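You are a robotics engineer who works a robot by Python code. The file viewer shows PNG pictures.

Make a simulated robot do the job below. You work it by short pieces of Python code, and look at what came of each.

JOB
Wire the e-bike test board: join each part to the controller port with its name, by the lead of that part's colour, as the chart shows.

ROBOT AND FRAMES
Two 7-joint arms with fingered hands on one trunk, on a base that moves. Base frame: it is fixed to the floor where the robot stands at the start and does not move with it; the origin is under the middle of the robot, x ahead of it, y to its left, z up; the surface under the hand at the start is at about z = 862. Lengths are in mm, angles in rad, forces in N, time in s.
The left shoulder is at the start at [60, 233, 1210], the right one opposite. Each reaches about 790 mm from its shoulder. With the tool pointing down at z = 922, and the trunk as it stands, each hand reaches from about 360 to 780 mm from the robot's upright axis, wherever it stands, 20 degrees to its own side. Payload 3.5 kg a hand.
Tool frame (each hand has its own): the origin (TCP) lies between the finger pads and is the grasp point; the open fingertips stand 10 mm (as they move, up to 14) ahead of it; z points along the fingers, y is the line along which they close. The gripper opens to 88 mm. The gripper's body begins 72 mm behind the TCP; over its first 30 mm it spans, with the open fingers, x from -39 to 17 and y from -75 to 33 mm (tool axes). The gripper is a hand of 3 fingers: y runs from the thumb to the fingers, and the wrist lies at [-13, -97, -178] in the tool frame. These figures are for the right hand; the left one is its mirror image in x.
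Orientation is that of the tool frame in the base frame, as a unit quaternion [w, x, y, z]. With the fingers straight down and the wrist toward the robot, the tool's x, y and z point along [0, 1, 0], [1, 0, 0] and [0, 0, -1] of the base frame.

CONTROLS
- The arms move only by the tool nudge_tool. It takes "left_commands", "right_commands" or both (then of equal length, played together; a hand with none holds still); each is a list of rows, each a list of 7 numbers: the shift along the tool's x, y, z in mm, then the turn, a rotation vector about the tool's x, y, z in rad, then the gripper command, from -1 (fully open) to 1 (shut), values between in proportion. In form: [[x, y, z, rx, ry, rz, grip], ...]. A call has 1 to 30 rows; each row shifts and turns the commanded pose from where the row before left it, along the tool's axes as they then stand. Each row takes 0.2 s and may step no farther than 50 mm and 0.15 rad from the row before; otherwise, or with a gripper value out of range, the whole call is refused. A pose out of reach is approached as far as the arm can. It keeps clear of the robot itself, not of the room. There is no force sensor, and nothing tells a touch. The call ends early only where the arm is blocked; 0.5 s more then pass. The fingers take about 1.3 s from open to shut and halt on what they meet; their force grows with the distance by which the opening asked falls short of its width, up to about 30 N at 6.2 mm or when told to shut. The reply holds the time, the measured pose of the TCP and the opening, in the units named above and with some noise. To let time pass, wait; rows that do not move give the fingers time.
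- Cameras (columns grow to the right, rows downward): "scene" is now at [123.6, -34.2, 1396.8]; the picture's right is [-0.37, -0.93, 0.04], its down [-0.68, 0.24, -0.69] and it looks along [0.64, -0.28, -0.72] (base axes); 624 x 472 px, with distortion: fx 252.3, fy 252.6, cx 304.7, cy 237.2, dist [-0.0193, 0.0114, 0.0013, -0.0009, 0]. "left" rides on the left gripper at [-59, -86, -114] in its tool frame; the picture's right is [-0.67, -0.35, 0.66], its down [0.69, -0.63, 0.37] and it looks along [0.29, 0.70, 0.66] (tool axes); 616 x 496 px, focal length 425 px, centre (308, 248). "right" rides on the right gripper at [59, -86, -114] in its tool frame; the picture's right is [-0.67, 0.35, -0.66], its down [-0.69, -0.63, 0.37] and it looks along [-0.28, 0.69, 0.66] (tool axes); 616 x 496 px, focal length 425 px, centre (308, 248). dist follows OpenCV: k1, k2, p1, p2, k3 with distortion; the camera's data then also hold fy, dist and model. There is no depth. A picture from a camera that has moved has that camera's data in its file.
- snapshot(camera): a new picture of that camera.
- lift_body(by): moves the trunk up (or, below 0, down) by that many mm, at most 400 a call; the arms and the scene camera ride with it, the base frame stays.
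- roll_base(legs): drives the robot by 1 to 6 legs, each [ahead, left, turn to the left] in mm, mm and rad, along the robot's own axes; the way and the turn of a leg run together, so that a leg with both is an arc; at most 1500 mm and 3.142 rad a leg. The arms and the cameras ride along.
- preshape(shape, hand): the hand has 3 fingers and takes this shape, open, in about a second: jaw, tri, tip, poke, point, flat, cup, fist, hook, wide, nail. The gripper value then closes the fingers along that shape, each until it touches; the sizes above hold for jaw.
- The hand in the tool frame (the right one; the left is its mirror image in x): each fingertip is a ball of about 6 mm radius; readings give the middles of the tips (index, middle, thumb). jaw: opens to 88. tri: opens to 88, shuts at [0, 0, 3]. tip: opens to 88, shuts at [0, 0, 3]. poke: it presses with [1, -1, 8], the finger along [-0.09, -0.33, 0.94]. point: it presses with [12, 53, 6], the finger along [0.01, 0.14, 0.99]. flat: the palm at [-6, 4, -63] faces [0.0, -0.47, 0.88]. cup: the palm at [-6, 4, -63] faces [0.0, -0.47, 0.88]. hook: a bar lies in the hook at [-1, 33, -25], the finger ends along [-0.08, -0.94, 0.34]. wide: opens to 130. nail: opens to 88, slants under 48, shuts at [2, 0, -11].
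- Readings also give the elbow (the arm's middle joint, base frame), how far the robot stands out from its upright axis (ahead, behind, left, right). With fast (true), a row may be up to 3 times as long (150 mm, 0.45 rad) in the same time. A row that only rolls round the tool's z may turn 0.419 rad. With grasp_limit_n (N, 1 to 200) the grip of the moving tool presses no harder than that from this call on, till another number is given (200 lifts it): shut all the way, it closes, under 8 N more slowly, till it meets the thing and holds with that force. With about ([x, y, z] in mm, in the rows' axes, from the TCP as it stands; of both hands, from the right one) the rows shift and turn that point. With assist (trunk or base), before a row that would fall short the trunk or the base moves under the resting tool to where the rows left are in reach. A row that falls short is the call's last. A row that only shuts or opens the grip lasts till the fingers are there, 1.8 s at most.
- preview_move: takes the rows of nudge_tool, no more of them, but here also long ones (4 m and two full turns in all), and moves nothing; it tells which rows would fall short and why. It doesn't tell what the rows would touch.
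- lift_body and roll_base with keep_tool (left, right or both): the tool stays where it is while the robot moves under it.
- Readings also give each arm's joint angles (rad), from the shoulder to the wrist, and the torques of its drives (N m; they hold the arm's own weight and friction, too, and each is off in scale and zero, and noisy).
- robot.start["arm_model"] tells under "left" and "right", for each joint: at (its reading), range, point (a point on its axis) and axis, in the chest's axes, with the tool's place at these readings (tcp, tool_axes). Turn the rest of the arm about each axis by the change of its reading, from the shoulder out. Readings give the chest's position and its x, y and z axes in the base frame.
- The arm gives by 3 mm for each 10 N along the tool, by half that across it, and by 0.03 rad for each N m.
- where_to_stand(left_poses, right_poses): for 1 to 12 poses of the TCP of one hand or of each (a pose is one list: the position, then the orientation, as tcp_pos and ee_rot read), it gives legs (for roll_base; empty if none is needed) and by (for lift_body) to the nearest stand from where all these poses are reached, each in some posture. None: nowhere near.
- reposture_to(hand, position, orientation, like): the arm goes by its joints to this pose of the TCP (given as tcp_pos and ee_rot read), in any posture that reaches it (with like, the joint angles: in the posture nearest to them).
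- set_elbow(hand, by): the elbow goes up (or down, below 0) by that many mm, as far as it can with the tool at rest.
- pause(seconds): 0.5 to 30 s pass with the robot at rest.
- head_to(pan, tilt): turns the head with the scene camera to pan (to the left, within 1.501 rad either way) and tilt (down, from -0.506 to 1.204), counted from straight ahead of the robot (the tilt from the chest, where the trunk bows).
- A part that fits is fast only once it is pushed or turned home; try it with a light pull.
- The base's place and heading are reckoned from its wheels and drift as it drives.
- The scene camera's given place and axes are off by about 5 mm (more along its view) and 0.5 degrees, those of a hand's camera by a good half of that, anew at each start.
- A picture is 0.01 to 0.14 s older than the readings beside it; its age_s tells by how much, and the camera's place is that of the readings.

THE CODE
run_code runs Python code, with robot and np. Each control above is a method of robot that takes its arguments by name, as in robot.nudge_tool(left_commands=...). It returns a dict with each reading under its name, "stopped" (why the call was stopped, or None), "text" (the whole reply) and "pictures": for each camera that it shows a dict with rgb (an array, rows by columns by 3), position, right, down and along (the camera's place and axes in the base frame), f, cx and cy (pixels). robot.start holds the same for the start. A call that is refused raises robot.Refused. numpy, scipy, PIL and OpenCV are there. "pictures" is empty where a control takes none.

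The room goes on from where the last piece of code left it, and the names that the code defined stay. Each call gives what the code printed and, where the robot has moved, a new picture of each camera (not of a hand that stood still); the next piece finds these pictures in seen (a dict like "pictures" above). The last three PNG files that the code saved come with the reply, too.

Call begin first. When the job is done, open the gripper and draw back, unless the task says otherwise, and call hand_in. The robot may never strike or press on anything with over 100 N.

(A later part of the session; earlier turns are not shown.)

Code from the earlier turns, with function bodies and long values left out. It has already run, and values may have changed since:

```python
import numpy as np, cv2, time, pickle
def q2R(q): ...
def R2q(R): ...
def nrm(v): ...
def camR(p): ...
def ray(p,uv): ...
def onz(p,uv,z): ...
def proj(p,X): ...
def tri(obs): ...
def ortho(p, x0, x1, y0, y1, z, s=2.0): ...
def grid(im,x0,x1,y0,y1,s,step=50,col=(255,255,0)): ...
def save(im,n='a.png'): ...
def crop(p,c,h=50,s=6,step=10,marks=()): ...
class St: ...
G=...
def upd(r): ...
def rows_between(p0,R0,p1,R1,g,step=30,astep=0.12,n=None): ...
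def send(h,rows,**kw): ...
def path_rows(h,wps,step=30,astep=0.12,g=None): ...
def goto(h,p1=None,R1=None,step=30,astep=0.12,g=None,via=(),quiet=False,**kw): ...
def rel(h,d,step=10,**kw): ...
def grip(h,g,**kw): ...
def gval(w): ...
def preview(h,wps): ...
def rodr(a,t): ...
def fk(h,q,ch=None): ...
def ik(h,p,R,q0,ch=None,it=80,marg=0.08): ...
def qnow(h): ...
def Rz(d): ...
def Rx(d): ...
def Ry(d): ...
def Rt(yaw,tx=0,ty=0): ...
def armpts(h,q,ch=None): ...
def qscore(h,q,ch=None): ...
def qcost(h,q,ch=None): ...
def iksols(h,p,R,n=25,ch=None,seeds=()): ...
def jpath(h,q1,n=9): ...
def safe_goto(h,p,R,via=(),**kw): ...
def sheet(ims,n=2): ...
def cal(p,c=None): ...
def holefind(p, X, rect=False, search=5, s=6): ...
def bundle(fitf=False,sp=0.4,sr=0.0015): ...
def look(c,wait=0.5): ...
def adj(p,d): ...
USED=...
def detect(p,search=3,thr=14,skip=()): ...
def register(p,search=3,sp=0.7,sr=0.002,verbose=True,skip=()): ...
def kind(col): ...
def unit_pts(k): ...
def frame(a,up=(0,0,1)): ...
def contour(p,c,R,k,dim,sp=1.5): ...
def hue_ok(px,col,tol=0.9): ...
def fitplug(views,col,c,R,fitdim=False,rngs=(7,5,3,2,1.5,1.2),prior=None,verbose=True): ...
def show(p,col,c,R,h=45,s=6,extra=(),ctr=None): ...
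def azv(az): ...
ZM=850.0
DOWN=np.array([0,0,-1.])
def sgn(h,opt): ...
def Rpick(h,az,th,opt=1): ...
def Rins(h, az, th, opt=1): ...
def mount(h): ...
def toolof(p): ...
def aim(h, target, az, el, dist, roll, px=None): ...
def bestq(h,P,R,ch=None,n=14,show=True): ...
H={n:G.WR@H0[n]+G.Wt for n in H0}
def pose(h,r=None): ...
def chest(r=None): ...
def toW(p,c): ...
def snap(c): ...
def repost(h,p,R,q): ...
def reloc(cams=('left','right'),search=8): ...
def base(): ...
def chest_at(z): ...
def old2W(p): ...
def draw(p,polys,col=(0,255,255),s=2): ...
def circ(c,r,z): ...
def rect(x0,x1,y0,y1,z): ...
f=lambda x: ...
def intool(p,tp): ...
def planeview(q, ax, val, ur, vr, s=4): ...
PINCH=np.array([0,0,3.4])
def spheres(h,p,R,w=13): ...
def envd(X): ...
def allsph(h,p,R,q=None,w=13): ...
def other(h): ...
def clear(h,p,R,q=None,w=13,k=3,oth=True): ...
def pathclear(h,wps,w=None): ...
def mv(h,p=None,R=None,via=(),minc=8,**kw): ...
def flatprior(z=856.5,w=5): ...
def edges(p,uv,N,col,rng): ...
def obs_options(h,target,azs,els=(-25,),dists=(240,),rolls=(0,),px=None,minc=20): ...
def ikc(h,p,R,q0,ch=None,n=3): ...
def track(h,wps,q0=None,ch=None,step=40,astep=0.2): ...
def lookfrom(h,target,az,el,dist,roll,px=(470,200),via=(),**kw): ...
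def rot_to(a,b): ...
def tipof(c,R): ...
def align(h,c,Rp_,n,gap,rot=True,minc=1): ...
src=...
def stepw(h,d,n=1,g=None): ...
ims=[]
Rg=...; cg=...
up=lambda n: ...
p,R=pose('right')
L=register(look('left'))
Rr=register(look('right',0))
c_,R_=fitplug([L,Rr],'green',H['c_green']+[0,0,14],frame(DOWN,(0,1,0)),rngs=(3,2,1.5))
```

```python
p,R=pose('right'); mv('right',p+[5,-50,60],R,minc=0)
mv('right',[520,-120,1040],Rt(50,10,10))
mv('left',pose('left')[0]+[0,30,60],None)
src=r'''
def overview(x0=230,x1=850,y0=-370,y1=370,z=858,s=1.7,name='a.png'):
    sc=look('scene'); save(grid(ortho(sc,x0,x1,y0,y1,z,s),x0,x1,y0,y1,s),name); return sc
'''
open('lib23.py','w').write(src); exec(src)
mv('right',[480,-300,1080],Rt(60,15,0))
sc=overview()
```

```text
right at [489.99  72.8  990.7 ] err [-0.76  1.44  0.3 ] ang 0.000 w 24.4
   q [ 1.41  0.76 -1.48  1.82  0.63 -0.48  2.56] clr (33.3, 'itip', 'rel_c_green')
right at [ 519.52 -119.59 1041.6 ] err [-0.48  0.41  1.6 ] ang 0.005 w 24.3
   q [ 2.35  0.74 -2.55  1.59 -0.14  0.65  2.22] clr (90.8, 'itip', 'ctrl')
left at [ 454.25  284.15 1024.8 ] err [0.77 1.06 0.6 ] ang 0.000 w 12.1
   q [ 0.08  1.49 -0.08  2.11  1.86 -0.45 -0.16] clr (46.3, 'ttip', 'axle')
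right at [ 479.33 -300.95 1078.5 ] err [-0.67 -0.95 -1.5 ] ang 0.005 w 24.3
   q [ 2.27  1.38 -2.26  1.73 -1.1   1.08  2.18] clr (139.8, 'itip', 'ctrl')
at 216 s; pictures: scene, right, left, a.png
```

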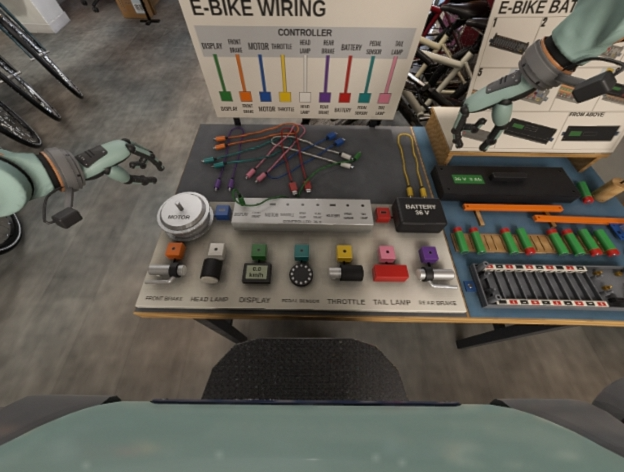

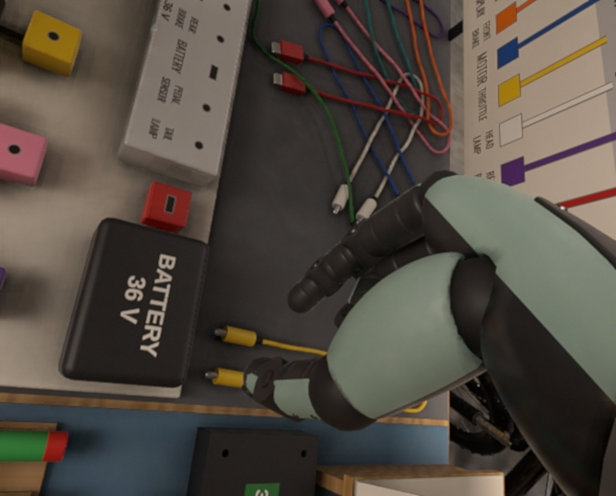

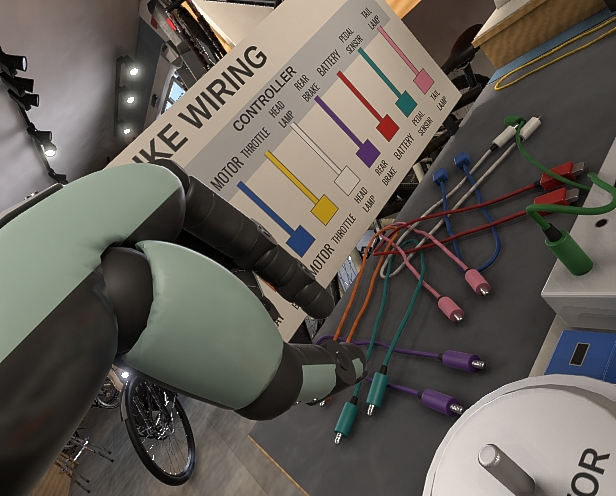

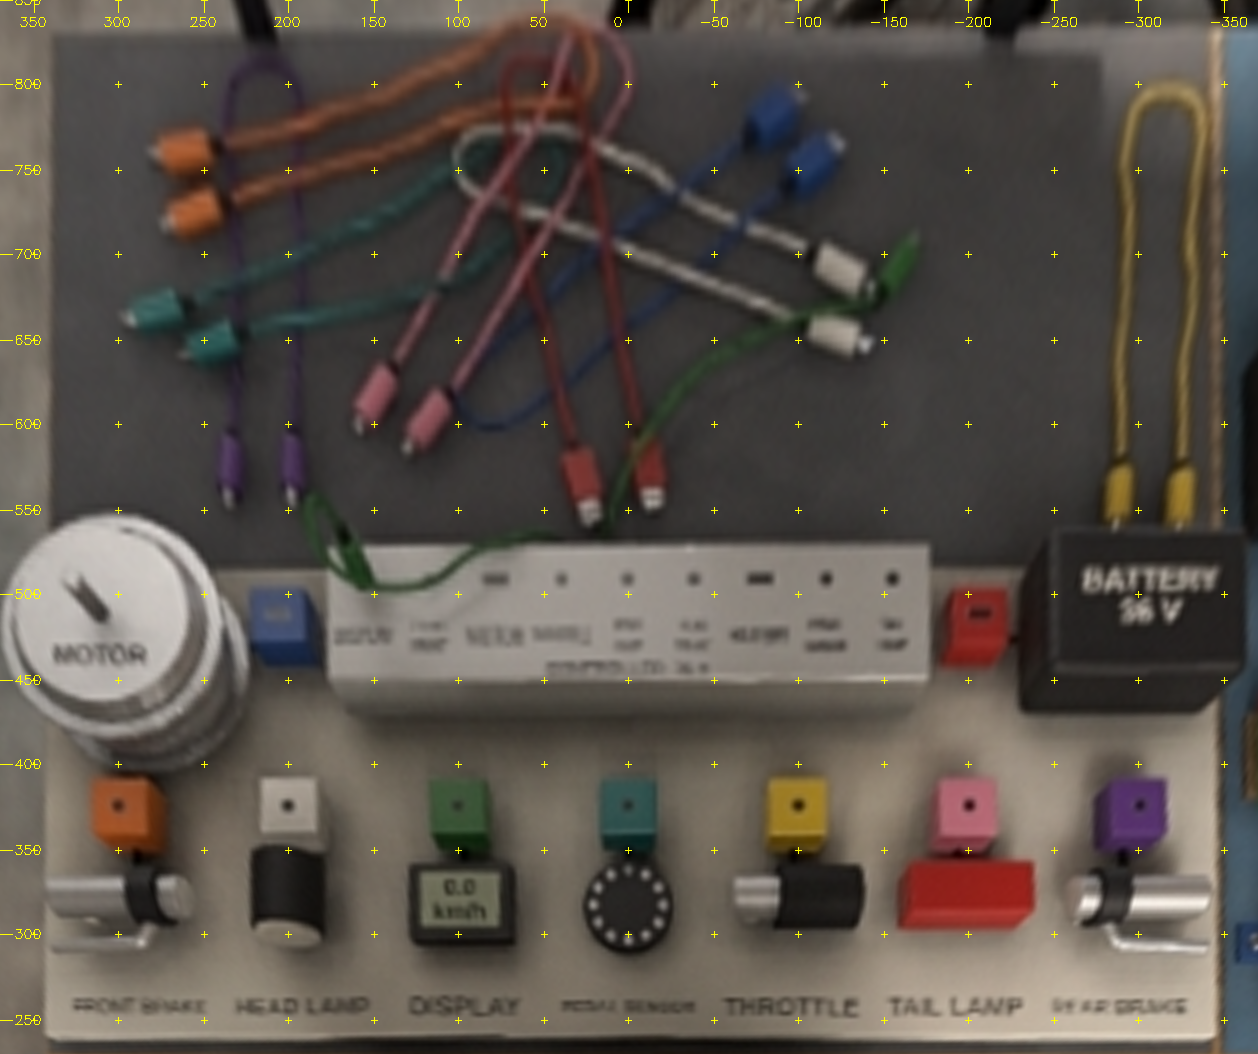

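```python
src=r'''
def topview(p,c,h=45,s=8,z=857,marks=()):
    o=ortho(p,c[0]-h,c[0]+h,c[1]-h,c[1]+h,z,s); o=np.clip(o*1.3,0,255).astype(np.uint8); o=grid(o,c[0]-h,c[0]+h,c[1]-h,c[1]+h,s,20)
    for X,r in marks: cv2.circle(o,(int((c[1]+h-X[1])*s),int((c[0]+h-X[0])*s)),int(r*s),(255,0,255),1)
    return o
'''
open('lib24.py','w').write(src); exec(src)
mv('right',[640,-190,950],Rt(55,0,-5))
v=register(look('right'))
g=fitplug([v],'green',[695,-160,856.5],frame(azv(-25)),prior=flatprior())
save(sheet([show(v,'green',*g,h=60),topview(v,[690,-150])]))
```

```text
right at [ 645.99 -189.66  951.7 ] err [5.99 0.34 1.7 ] ang 0.003 w 24.3
   q [ 1.69  0.86 -1.89  1.12 -0.9   0.67  2.17] clr (82.3, 'wrist', 'stand')
right reg 0 rms -1.00 d [0. 0. 0.] [0. 0. 0.]
green c [ 690.8  -157.03  856.49] axis [0.844, -0.537, 0.0] az -32.5 n [(80, 90)] mad 0.17
at 219 s; pictures: scene, right, a.png
```

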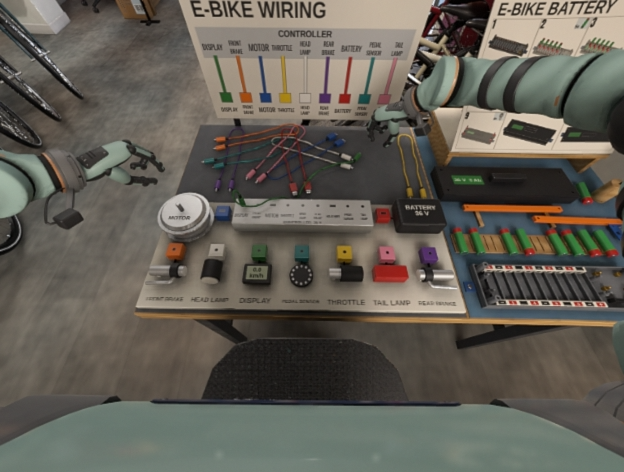

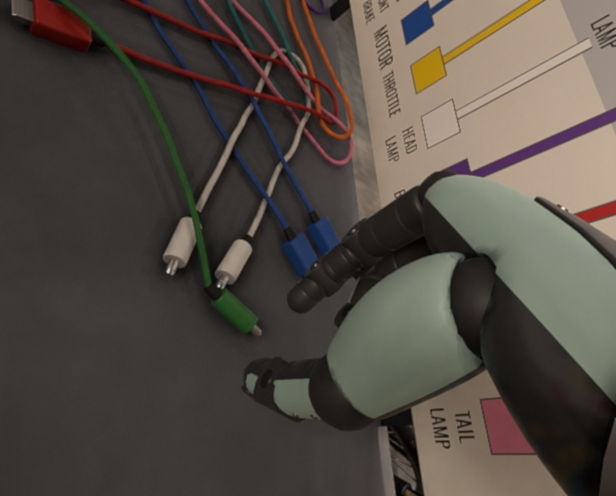

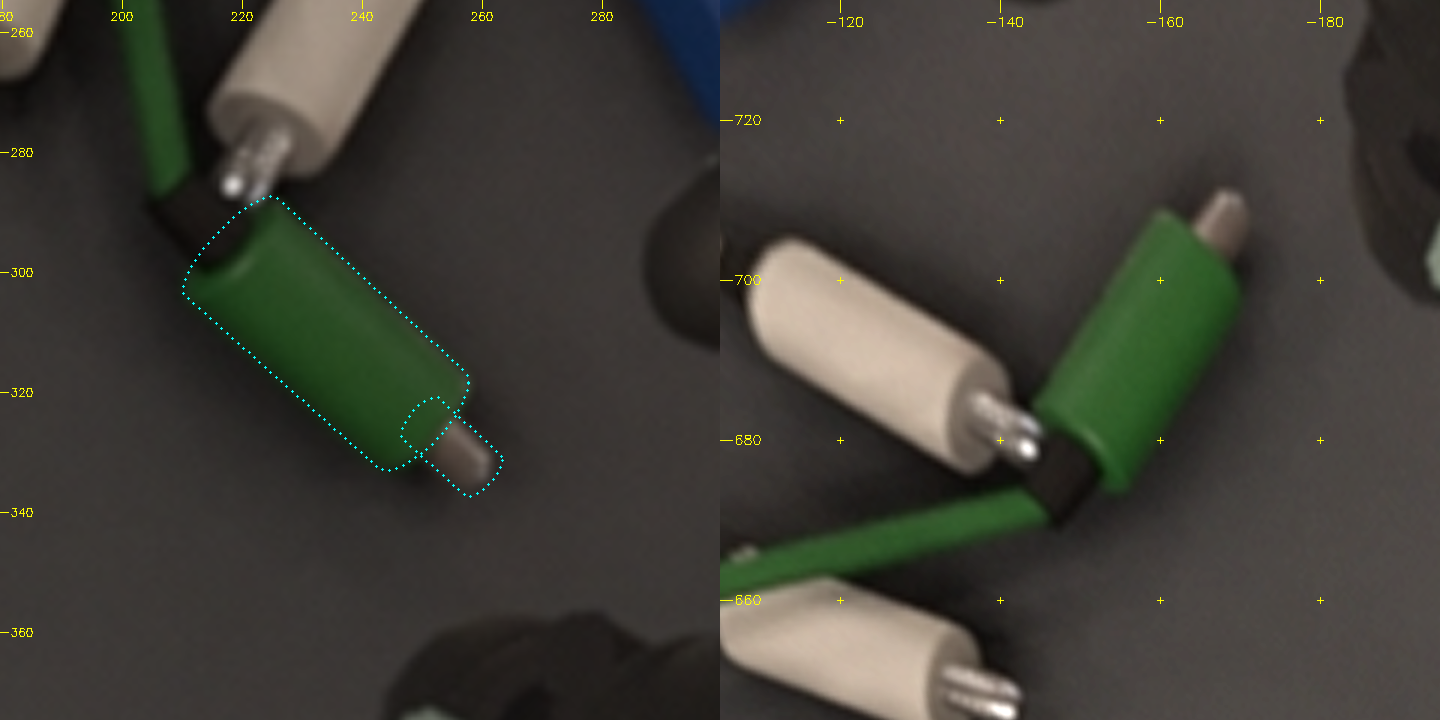

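```python
src=r'''
def azof(R): return float(np.degrees(np.arctan2(R[1,2],R[0,2])))
def pickpose(h,pl,th,opt,back=2,dz=0.4):
    c,Rp_=pl; R=Rpick(h,azof(Rp_),th,opt); t=c-Rp_[:,2]*back; t=t+[0,0,dz]; t[2]=max(t[2],ZM+6.9); return t-R@PINCH,R
def pick(h,pl,th,opt,back=2,w=24,force=18,dz=0.4,via=(),close=True,hover=30,minc=4):
    p,R=pickpose(h,pl,th,opt,back,dz)
    print('clear',clear(h,p,R,None,w,k=5))
    if abs(G.last[h+'_grip_width']-w)>3: grip(h,gval(w))
    mv(h,p+[0,0,hover],R,via=via,minc=minc)
    goto(h,p+[0,0,12],R,step=8,quiet=True); goto(h,p+[0,0,4],R,step=4,quiet=True); goto(h,p,R,step=4)
    e=p-pose(h)[0]
    if np.linalg.norm(e[:2])>1.5 or e[2]<-1.0: goto(h,p-e*0.3,R)
    if close: shut(h,force)
def shut(h,force=18):
    grip(h,1,grasp_limit_n=force); upd(robot.pause(seconds=0.6)); print('width',G.last[h+'_grip_width'],G.last[h+'_fingertips'])
'''
open('lib25.py','w').write(src); exec(src)
upd(robot.lift_body(by=-45,keep_tool='both')); print(chest()[0])
pick('right',g,46,2,back=0.5,w=22)
v0=look('right',0)
rel('right',[-4,2,35],step=7); v=look('right'); print(G.last['right_grip_width'],G.last['right_fingertips'])
save(sheet([crop(v0,(285,335),60,5,20),crop(v,(285,335),60,5,20)]))
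```

```text
[  16.83   -9.94 1137.9 ]
clear [(0.3, 'itip', 'table'), (1.0, 'ttip', 'table'), (1.6, 'cam', 'ctrl'), (7.7, 'idip', 'table'), (12.4, 'tdip', 'table')]
right at [ 689.64 -155.61  887.  ] err [ 1.32 -0.15 -2.26] ang 0.006 w 24.3
   q [ 2.02  0.6  -2.45  1.45  0.29 -0.51  1.59] clr (18.3, 'cam', 'ctrl')
right at [ 687.04 -156.55  861.7 ] err [-1.28 -1.1   2.44] ang 0.005 w 24.2
right at [ 688.24 -154.88  859.3 ] err [ 0.3   0.9  -0.69] ang 0.002 w 23.5
width 5.2 [[1.5, 9.4, 4.0], [-7.2, -3.7, -46.9], [-1.2, -9.1, 2.3]]
right at [ 683.6  -152.57  892.2 ] err [-0.2  -0.73 -2.1 ] ang 0.003 w 5.8
5.8 [[0.3, 9.8, 4.4], [-7.6, -2.5, -50.0], [0.9, -10.6, 3.1]]
at 231 s; pictures: scene, right, a.png
```

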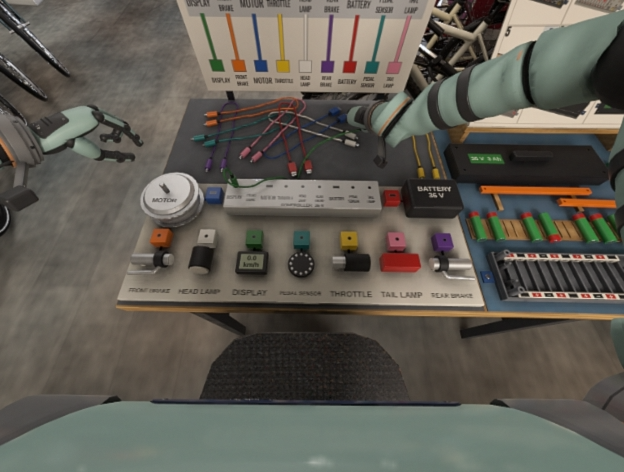

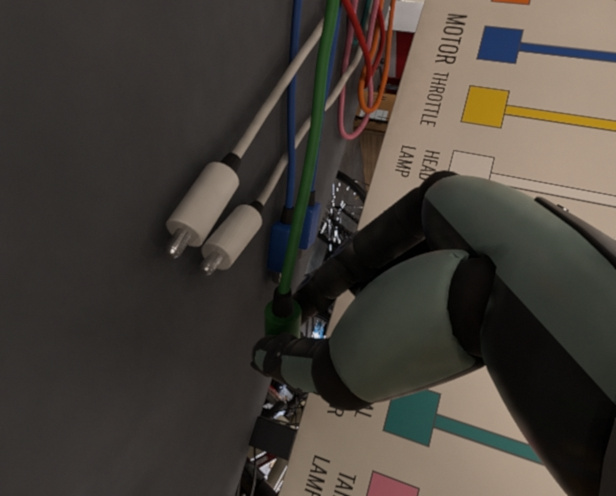

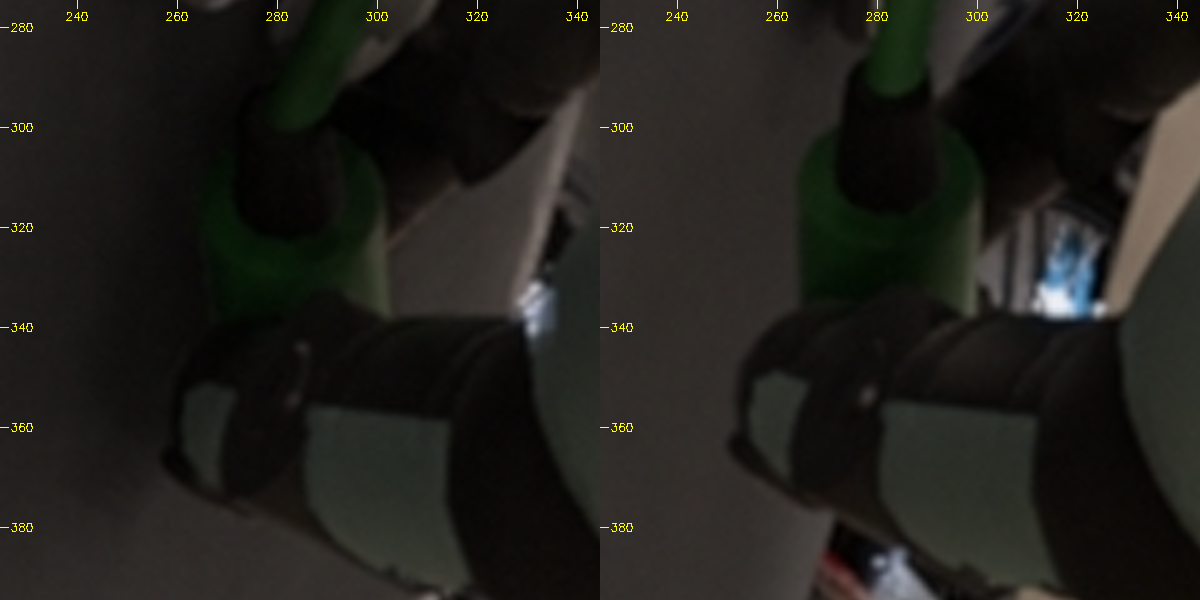

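```python
mv('right',[650,-130,980],None)
upd(robot.lift_body(by=55,keep_tool='both')); print(chest()[0])
mv('left',[470,340,1030],Rt(-70,-10,-25))
Ri=Rins('right',118,44,2)
mv('right',[400,60,1170],Ri,via=[([540,-50,1100],Rt(45,0,0))],step=20,astep=0.09)
a1=look('left'); a2=look('scene',0)
mv('right',[335,70,1040],Ri,step=15)
save(sheet([a1,a2]))
```

```text
right at [ 649.97 -129.94  981.3 ] err [-0.03  0.06  1.3 ] ang 0.000 w 4.5
   q [ 2.15  0.81 -2.21  1.7   0.76 -0.66  1.08] clr (42.6, 'cam', 'ctrl')
[  -2.31   -9.32 1195.  ]
left at [ 471.86  341.42 1028.9 ] err [ 1.86  1.42 -1.1 ] ang 0.005 w 12.1
   q [ 0.87  1.11 -0.43  1.13  2.86 -2.15 -0.17] clr (79.6, 'ttip', 'axle')
right at [ 401.3    58.47 1171.7 ] err [ 1.3  -1.53  1.7 ] ang 0.006 w 6.0
   q [ 2.32  0.96 -1.99  2.05  2.28 -0.1   0.94] clr (132.2, 'cam', 'ctrl')
right at [ 331.98   70.26 1038.4 ] err [-3.02  0.26 -1.6 ] ang 0.005 w 6.0
   q [ 2.38  0.54 -2.36  2.27  2.32  0.68  0.56] clr (138.0, 'itip', 'parts')
at 245 s; pictures: scene, right, left, a.png
```

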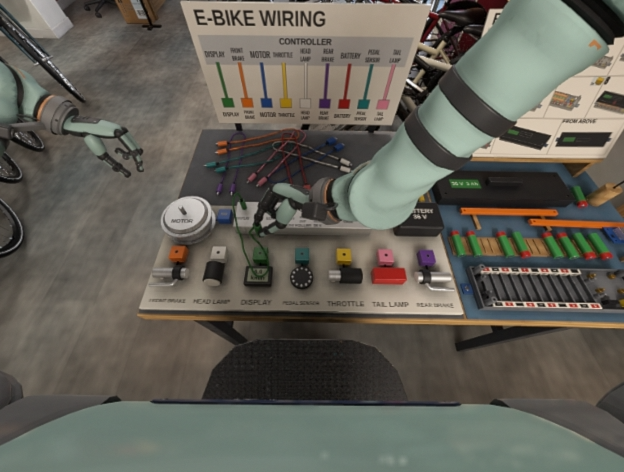

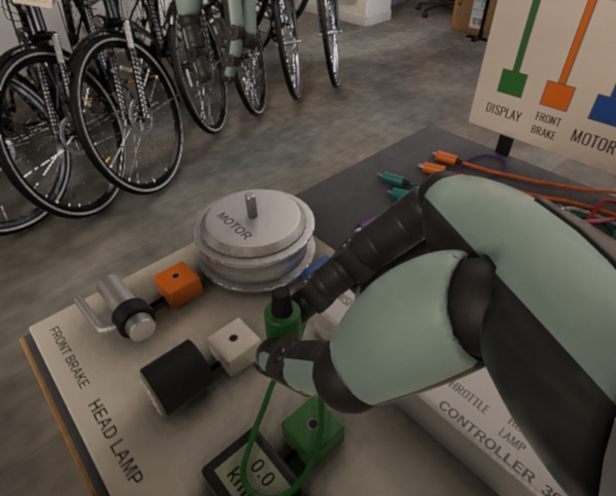

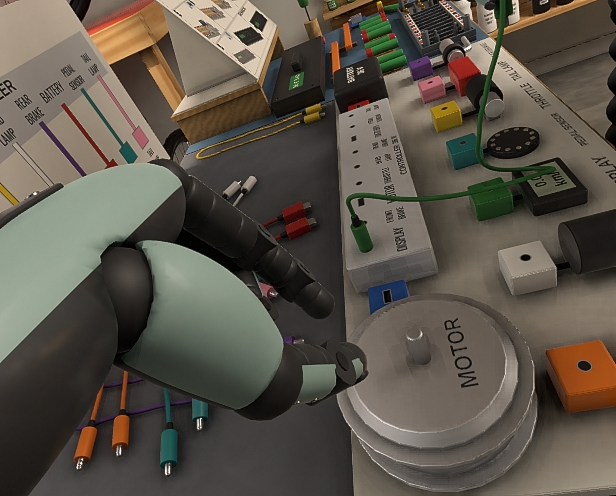

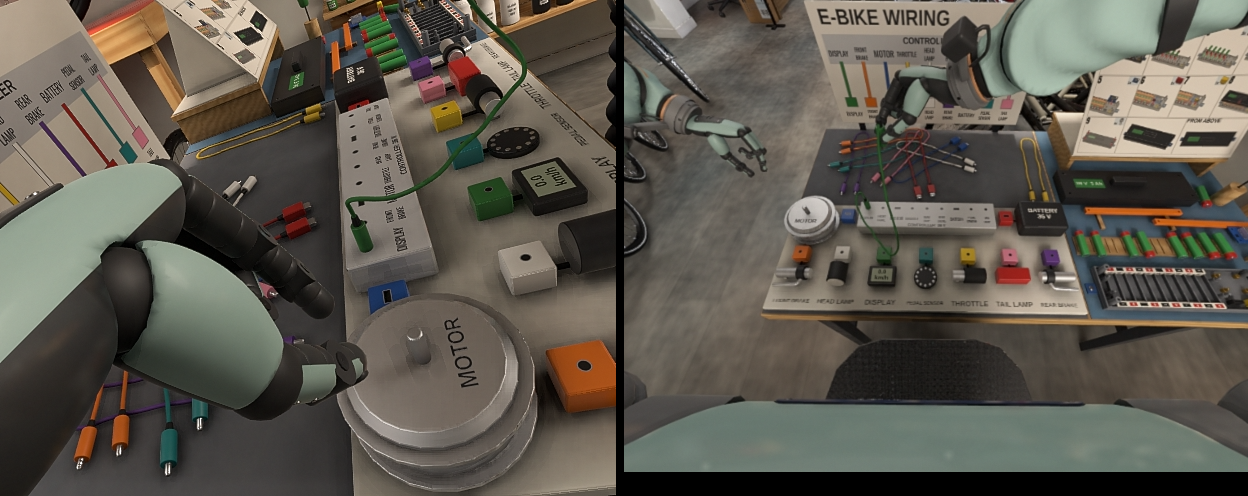

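```python
mv('right',[330,165,1000],Ri,step=15)
mv('right',[345,130,945],Ri,step=15)
a2=look('left')
```

```text
right at [ 331.91  164.05 1000.2 ] err [ 1.91 -0.95  0.2 ] ang 0.005 w 6.0
   q [ 2.34  0.21 -2.26  2.02  2.52  0.72  0.56] clr (98.0, 'itip', 'parts')
right at [342.22 130.71 942.7 ] err [-2.78  0.71 -2.3 ] ang 0.005 w 6.0
   q [ 2.12  0.24 -2.32  1.98  2.4   0.79  0.43] clr (43.3, 'itip', 'parts')
at 252 s; pictures: scene, right
```

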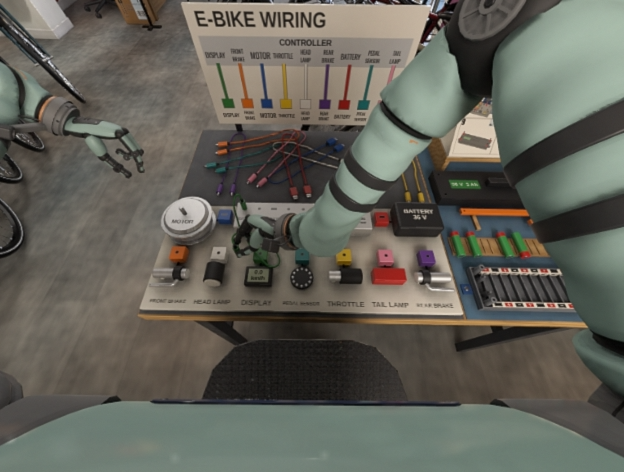

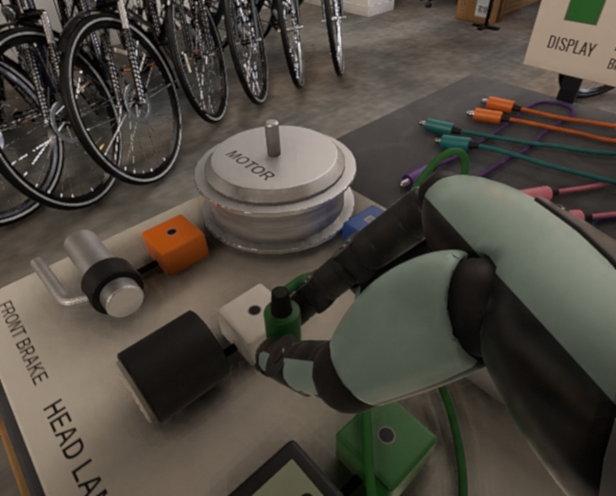

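```python
T=H['s_green']+[0,0,35]
for o in obs_options('left',T,(-30,-50,-70,-90,-110),dists=(235,),els=(-28,),rolls=(10,35),px=(470,200),minc=10): print('%.2f'%o[0],o[1:6],o[7])
L1=lookfrom('left',T,-80,-28,250,30)
```

```text
1.80 (-50, -28, 235, 10, array([337.34, 209.55, 934.64])) (29.0, 'ttip', 'parts')
1.91 (-50, -28, 235, 35, array([352.66, 206.42, 957.66])) (49.7, 'itip', 'right_itip')
0.92 (-70, -28, 235, 10, array([377.98, 211.38, 934.64])) (34.9, 'ttip', 'parts')
1.21 (-70, -28, 235, 35, array([391.3 , 203.2 , 957.66])) (53.2, 'ttip', 'motor')
0.79 (-90, -28, 235, 10, array([416.79, 199.2 , 934.64])) (28.8, 'tdip', 'motor')
0.83 (-90, -28, 235, 35, array([426.51, 186.95, 957.66])) (47.9, 'ttip', 'motor')
1.16 (-110, -28, 235, 10, array([449.09, 174.47, 934.64])) (22.3, 'itip', 'plug_c_green')
1.13 (-110, -28, 235, 35, array([454.04, 159.64, 957.66])) (28.1, 'ttip', 'rel_c_green')
   q [ 0.27  0.91 -0.08  1.9   2.27 -1.42 -0.37]
left reg 11 rms 0.18 d [ 0.61 -0.3   0.85] [-0.24 -1.11 -0.41]
at 254 s; pictures: scene, left
```

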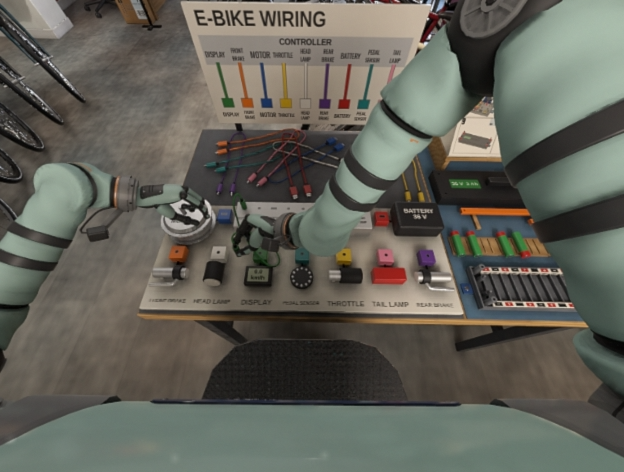

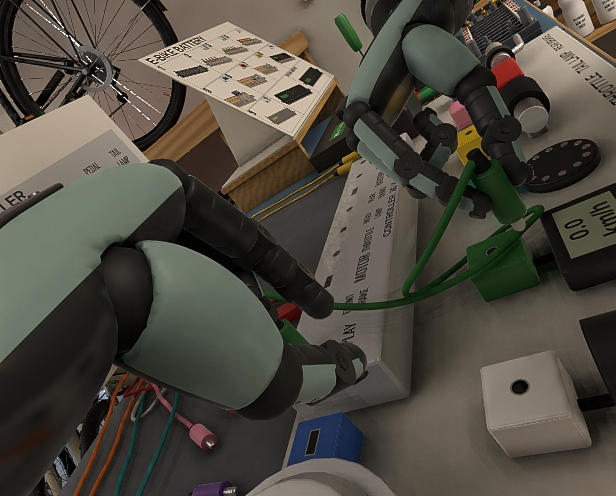

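```python
Rr=register(look('right',0)); tp=toolof(Rr)
cg,Rg=fitplug([L1,Rr],'green',tp[0]+tp[1]@PINCH,frame(DOWN,(0,1,0)))
i0=show(L1,'green',cg,Rg,50,5)
cg,Rg=align('right',cg,Rg,'s_green',14)
L1=register(look('left'),skip=['s_green']); Rr=register(look('right',0),skip=['s_green'])
L2=lookfrom('left',T,-35,-28,245,25)
cg,Rg=fitplug([L1,L2,Rr],'green',cg,Rg); print('tip-hole',tipof(cg,Rg)-H['s_green'])
save(sheet([i0]+[show(x,'green',cg,Rg,50,5,extra=[H['s_green']]) for x in(L1,L2)],3))
```

```text
right reg 3 rms 0.04 d [-0.65  1.32  0.58] [-1.82 -0.28  0.58]
green c [340.52 131.36 937.89] axis [-0.039, -0.047, -0.998] az -129.4 n [(71, 123), (11, 132)] mad 0.15 
left reg 10 rms 0.27 d [ 0.64 -0.35  0.91] [-0.58 -1.12 -0.7 ]
right reg 2 rms 0.03 d [ 0.49 -0.76  0.09] [ 1.46  0.34 -0.07]
Traceback (most recent call last):
  File "code59", line 7, in <module>
    L2=lookfrom('left',T,-35,-28,245,25)
RuntimeError: left hand would fall short: row 1 (row 1: joint 4 at its end (1 is at the shoulder); short by 12.0 mm and 0.105 rad; the last pose is in reach with the trunk moved by 50.0 mm; with assist the robot looks for a place from which the rows are in reach)
left fingertips at the last pose, as now bent (bas
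at 257 s; pictures: scene, right
```

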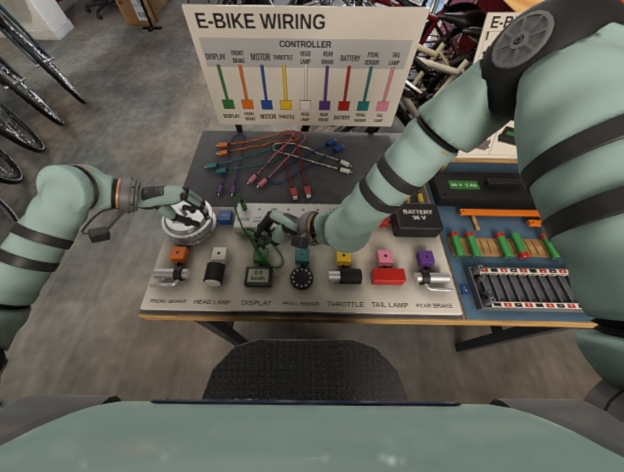

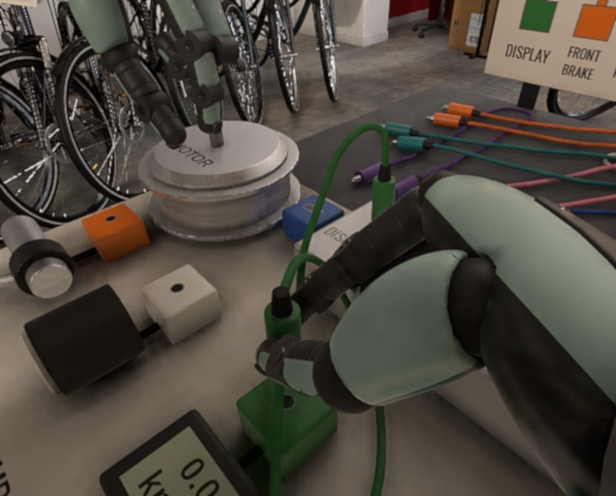

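```python
L2=lookfrom('left',T,-52,-28,245,25)
cg,Rg=fitplug([L1,L2,Rr],'green',cg,Rg); print('tip-hole',tipof(cg,Rg)-H['s_green'])
save(sheet([show(x,'green',cg,Rg,60,5,extra=[H['s_green']],ctr=H['s_green']+[0,0,20]) for x in(L1,L2,Rr)],3))
```

```text
q [-0.18  0.86  0.1   2.33  1.64 -1.02  0.1 ]
left reg 7 rms 0.17 d [1.84 0.56 0.79] [ 1.27  0.06 -0.06]
green c [365.83  95.56 921.97] axis [-0.0, -0.027, -1.0] az -90.3 n [(68, 98), (66, 102), (14, 133)] mad 0.20 
tip-hole [ 2.99 -0.29 15.51]
at 259 s; pictures: scene, left, a.png
```

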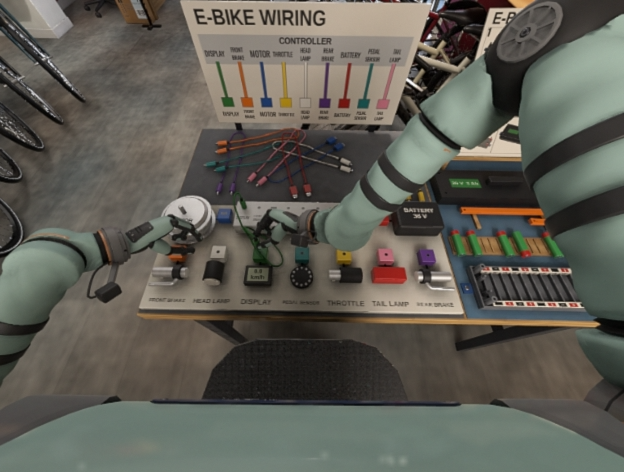

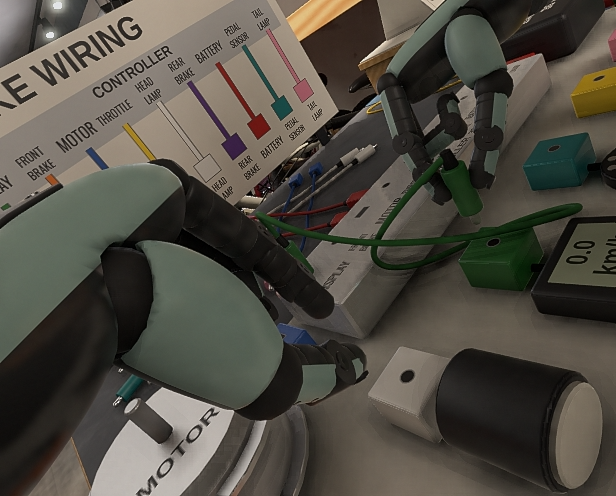

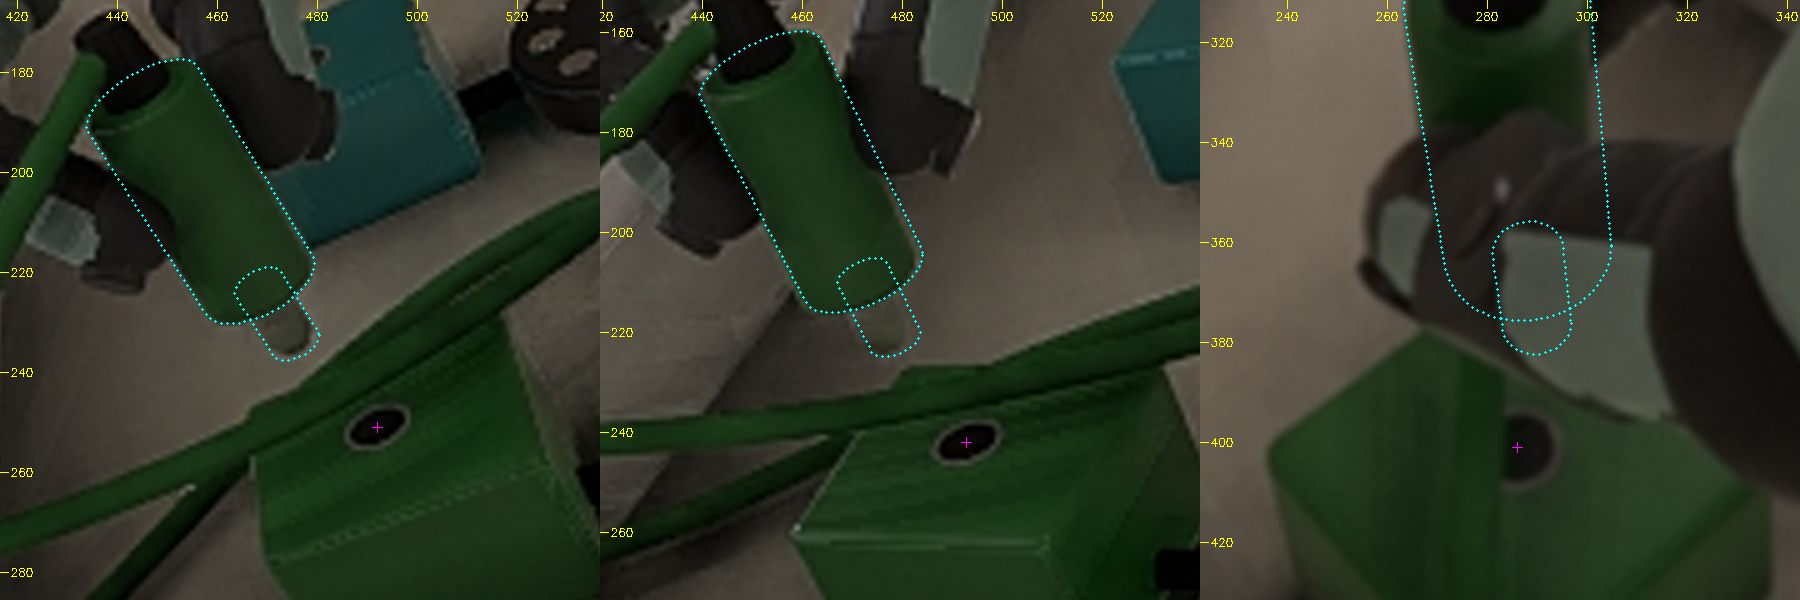

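```python
def lineplanes(obs):
    N=[];d=[]
    for p,a,b in obs:
        n=nrm(np.cross(ray(p,a),ray(p,b))); N.append(n); d.append(n@p['position'])
    N=np.array(N); u=np.linalg.svd(N)[2][-1]; return N,np.array(d),u
N,d,u=lineplanes([(L1,(460,256),(520,220)),(L2,(460,238),(520,227)),(Rr,(278,385),(278,425))])
X=np.linalg.lstsq(np.vstack([N,u]),np.r_[d,u@H['s_green']],rcond=None)[0]; print(u,X-H['s_green'])
print(Rr['position'],L1['position'],L2['position'])
sc=look('scene',0); save(sheet([crop(sc,(265,245),55,7,20),crop(L2,(470,230),130,3,20)]))
```

```text
[0.61 0.71 0.35] [-3.97 -0.54  7.98]
[ 306.92   11.22 1045.14] [ 320.05  313.67 1038.2 ] [ 231.07  266.05 1031.05]
at 259 s; pictures: a.png
```

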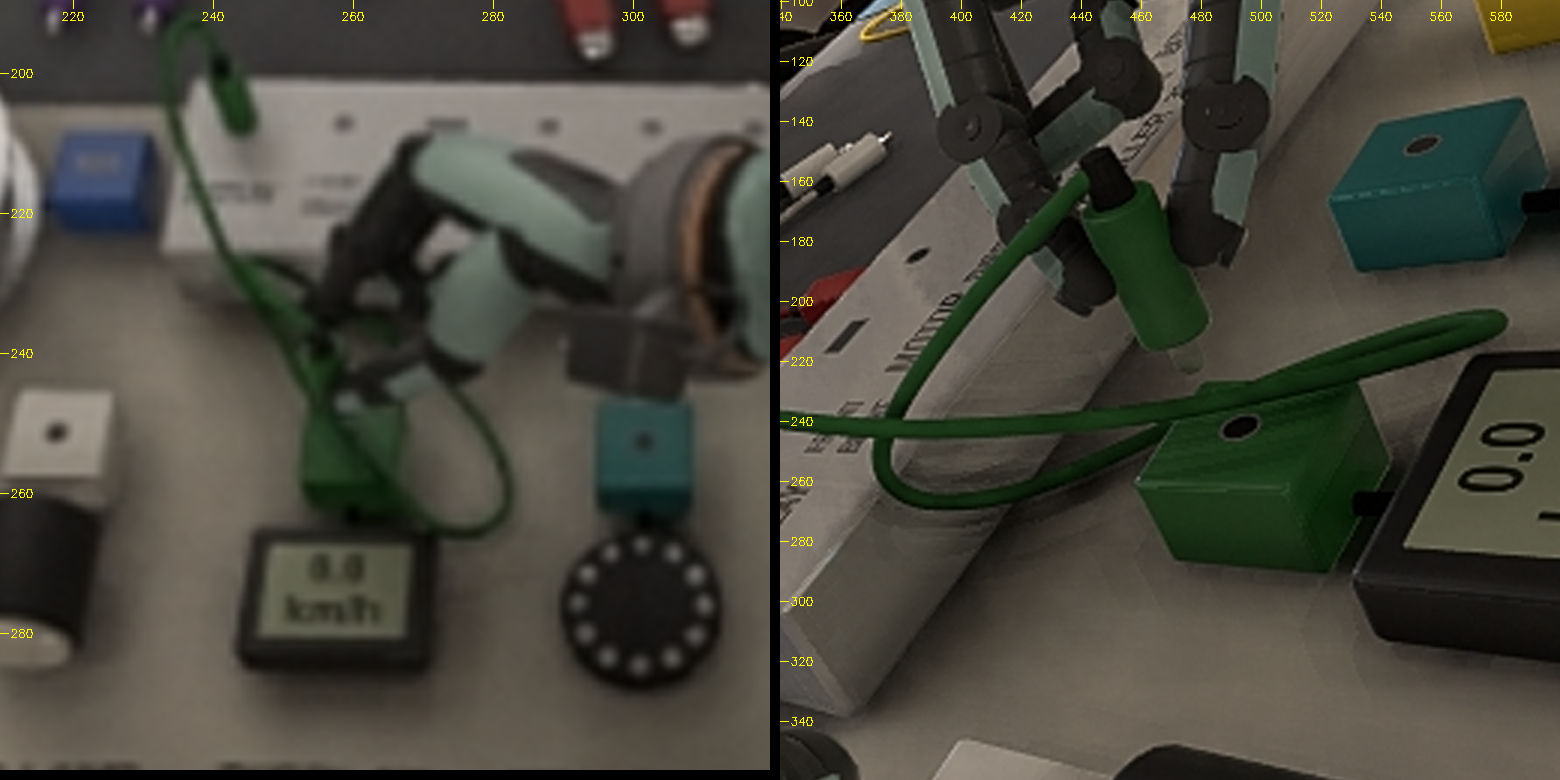

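```python
e=tipof(cg,Rg)-H['s_green']; nv=np.array([-0.76,0.65,0])
stepw('right',nv*14-[e[0],e[1],0],3); stepw('right',[0,0,-(e[2]-2.5)],3)
a1=look('left')
stepw('right',-nv*46,9); a2=look('left')
stepw('right',nv*32+[0,0,3],5); a3=register(look('left'),skip=['s_green'])
save(sheet([crop(a,(480,230),100,3,20) for a in(a1,a2,a3)],3))
```

```text
left reg 6 rms 0.14 d [1.98 0.38 0.49] [ 0.82 -0.23  0.08]
at 266 s; pictures: scene, right, a.png
```

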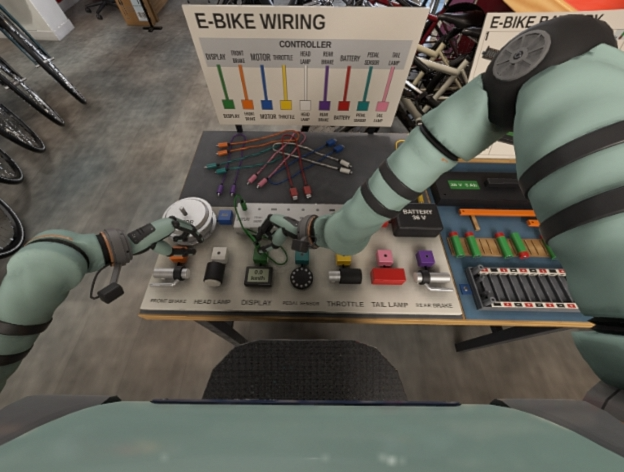

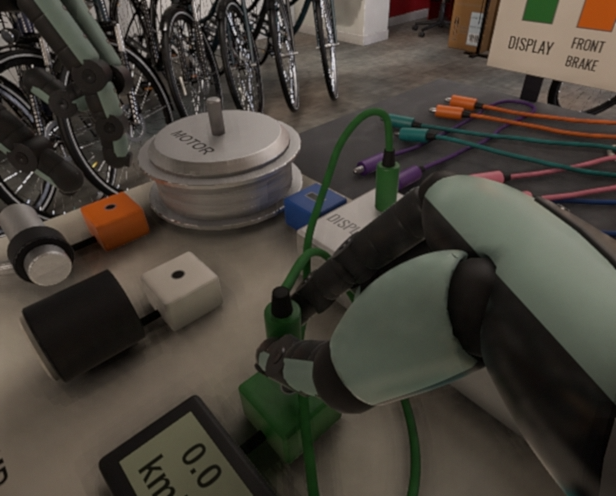

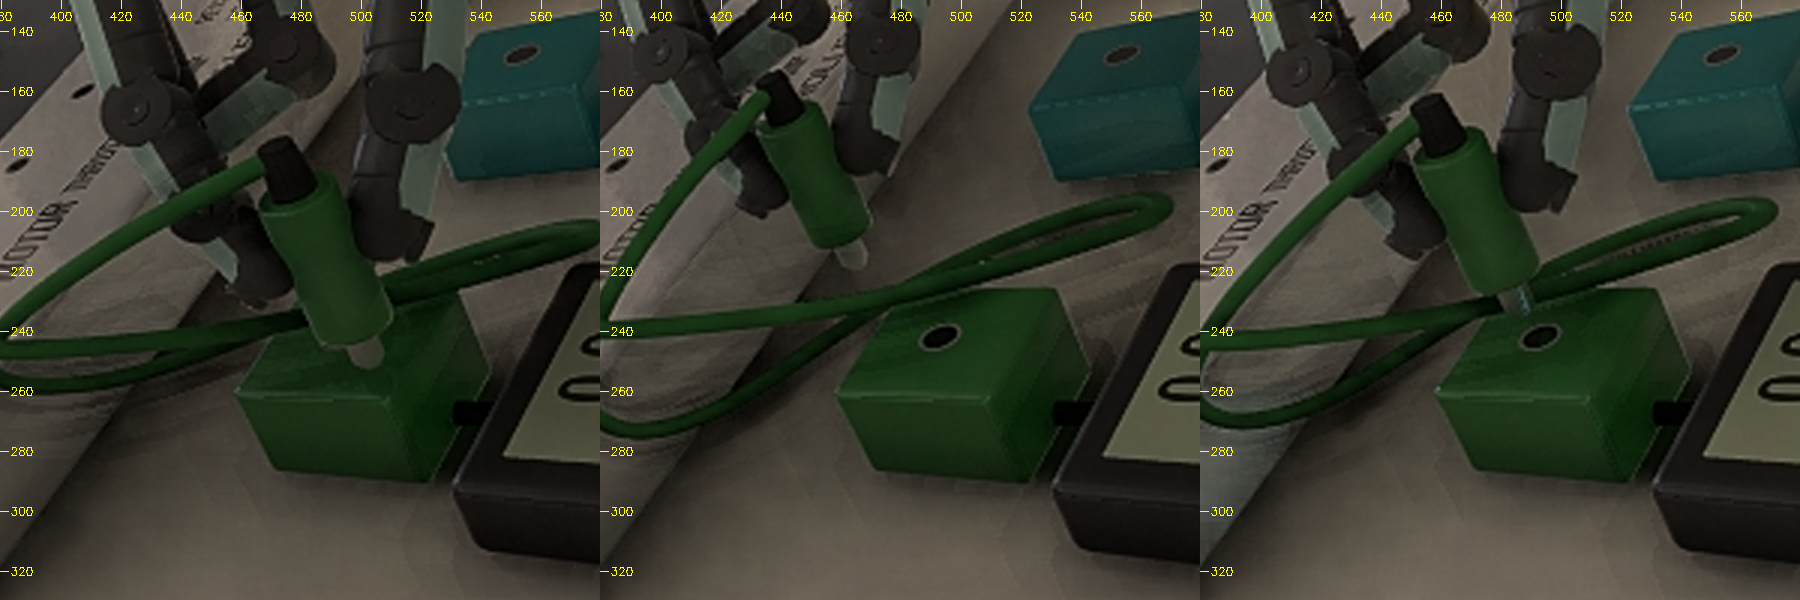

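```python
Rr=register(look('right',0),skip=['s_green'])
tp=toolof(Rr); cg,Rg=fitplug([a3,Rr],'green',H['s_green']+[0,0,28],Rg); print('tip-hole',tipof(cg,Rg)-H['s_green'])
N,d,u=lineplanes([(a3,(440,238),(500,228)),(Rr,(305,400),(308,450))])
X=np.linalg.lstsq(np.vstack([N,u]),np.r_[d,u@H['s_green']],rcond=None)[0]; print(u,X-H['s_green'])
save(sheet([show(x,'green',cg,Rg,60,6,extra=[H['s_green']],ctr=H['s_green']+[0,0,5]) for x in(a3,Rr)],2))
```

```text
right reg 3 rms 0.10 d [ 0.2  -0.02  1.11] [ 1.63 -0.   -0.16]
green c [363.54  95.68 913.83] axis [0.029, -0.018, -0.999] az -31.2 n [(62, 101), (16, 133)] mad 0.14 
tip-hole [1.36 0.04 7.38]
[-0.57 -0.72 -0.4 ] [ 3.44 -5.25  4.5 ]
at 266 s; pictures: a.png
```

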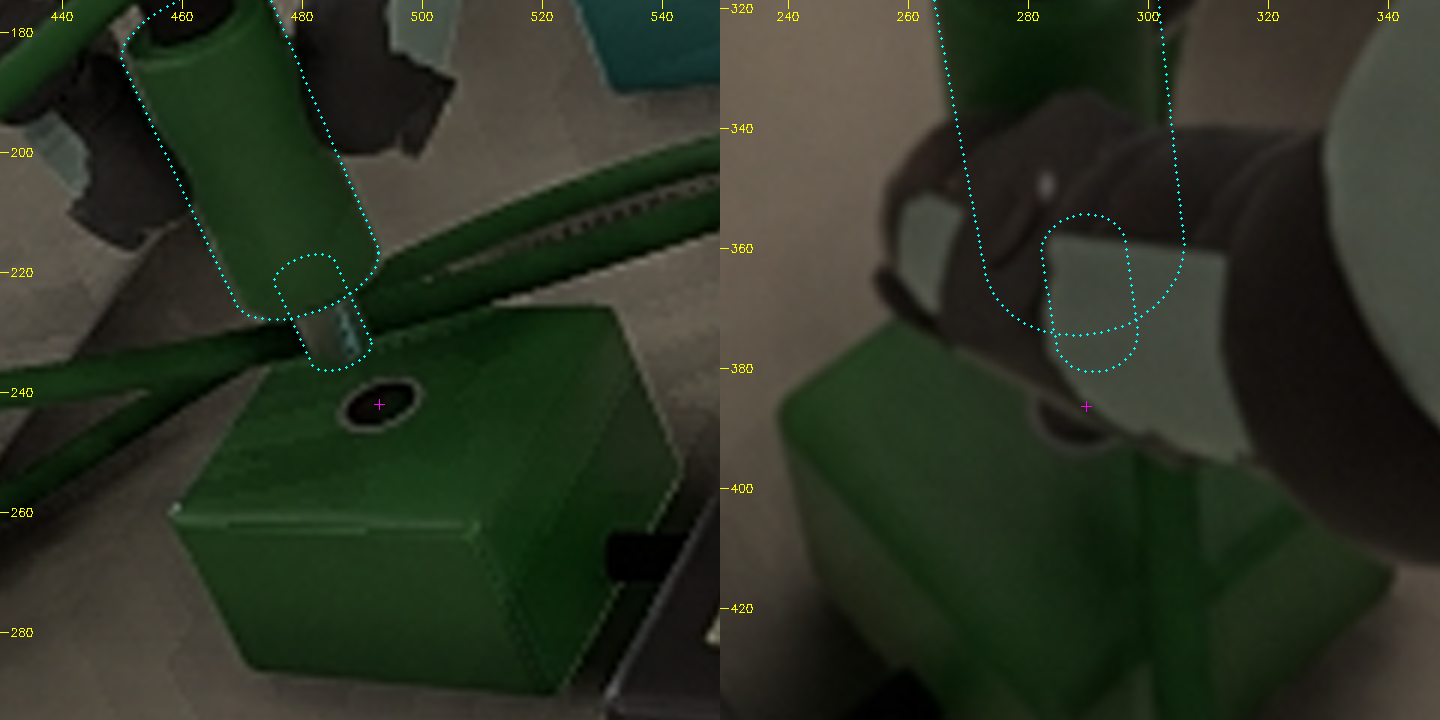

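```python
stepw('right',nv*3+[-1.3,0,-5.6],3); a1=look('left')
stepw('right',-nv*21,7); a2=look('left')
stepw('right',nv*18+[0,0,1.5],5); a3=register(look('left'),skip=['s_green']); Rr=register(look('right',0),skip=['s_green'])
cg,Rg=fitplug([a3,Rr],'green',H['s_green']+[0,0,25],Rg); print('tip-hole',tipof(cg,Rg)-H['s_green'])
save(sheet([crop(a,(485,230),60,4,20) for a in(a1,a2)]+[show(x,'green',cg,Rg,60,4,extra=[H['s_green']],ctr=H['s_green']+[0,0,5]) for x in(a3,Rr)],4)[:, :1900])
```

```text
left reg 6 rms 0.18 d [1.94 0.37 0.51] [ 0.74 -0.33  0.14]
right reg 3 rms 0.11 d [ 0.74 -0.14  1.18] [1.67 0.01 0.6 ]
green c [360.53  96.33 908.91] axis [0.026, 0.006, -1.0] az 12.9 n [(39, 102), (14, 132)] mad 0.18 
tip-hole [-1.73  1.23  2.45]
at 272 s; pictures: scene, right, a.png
```

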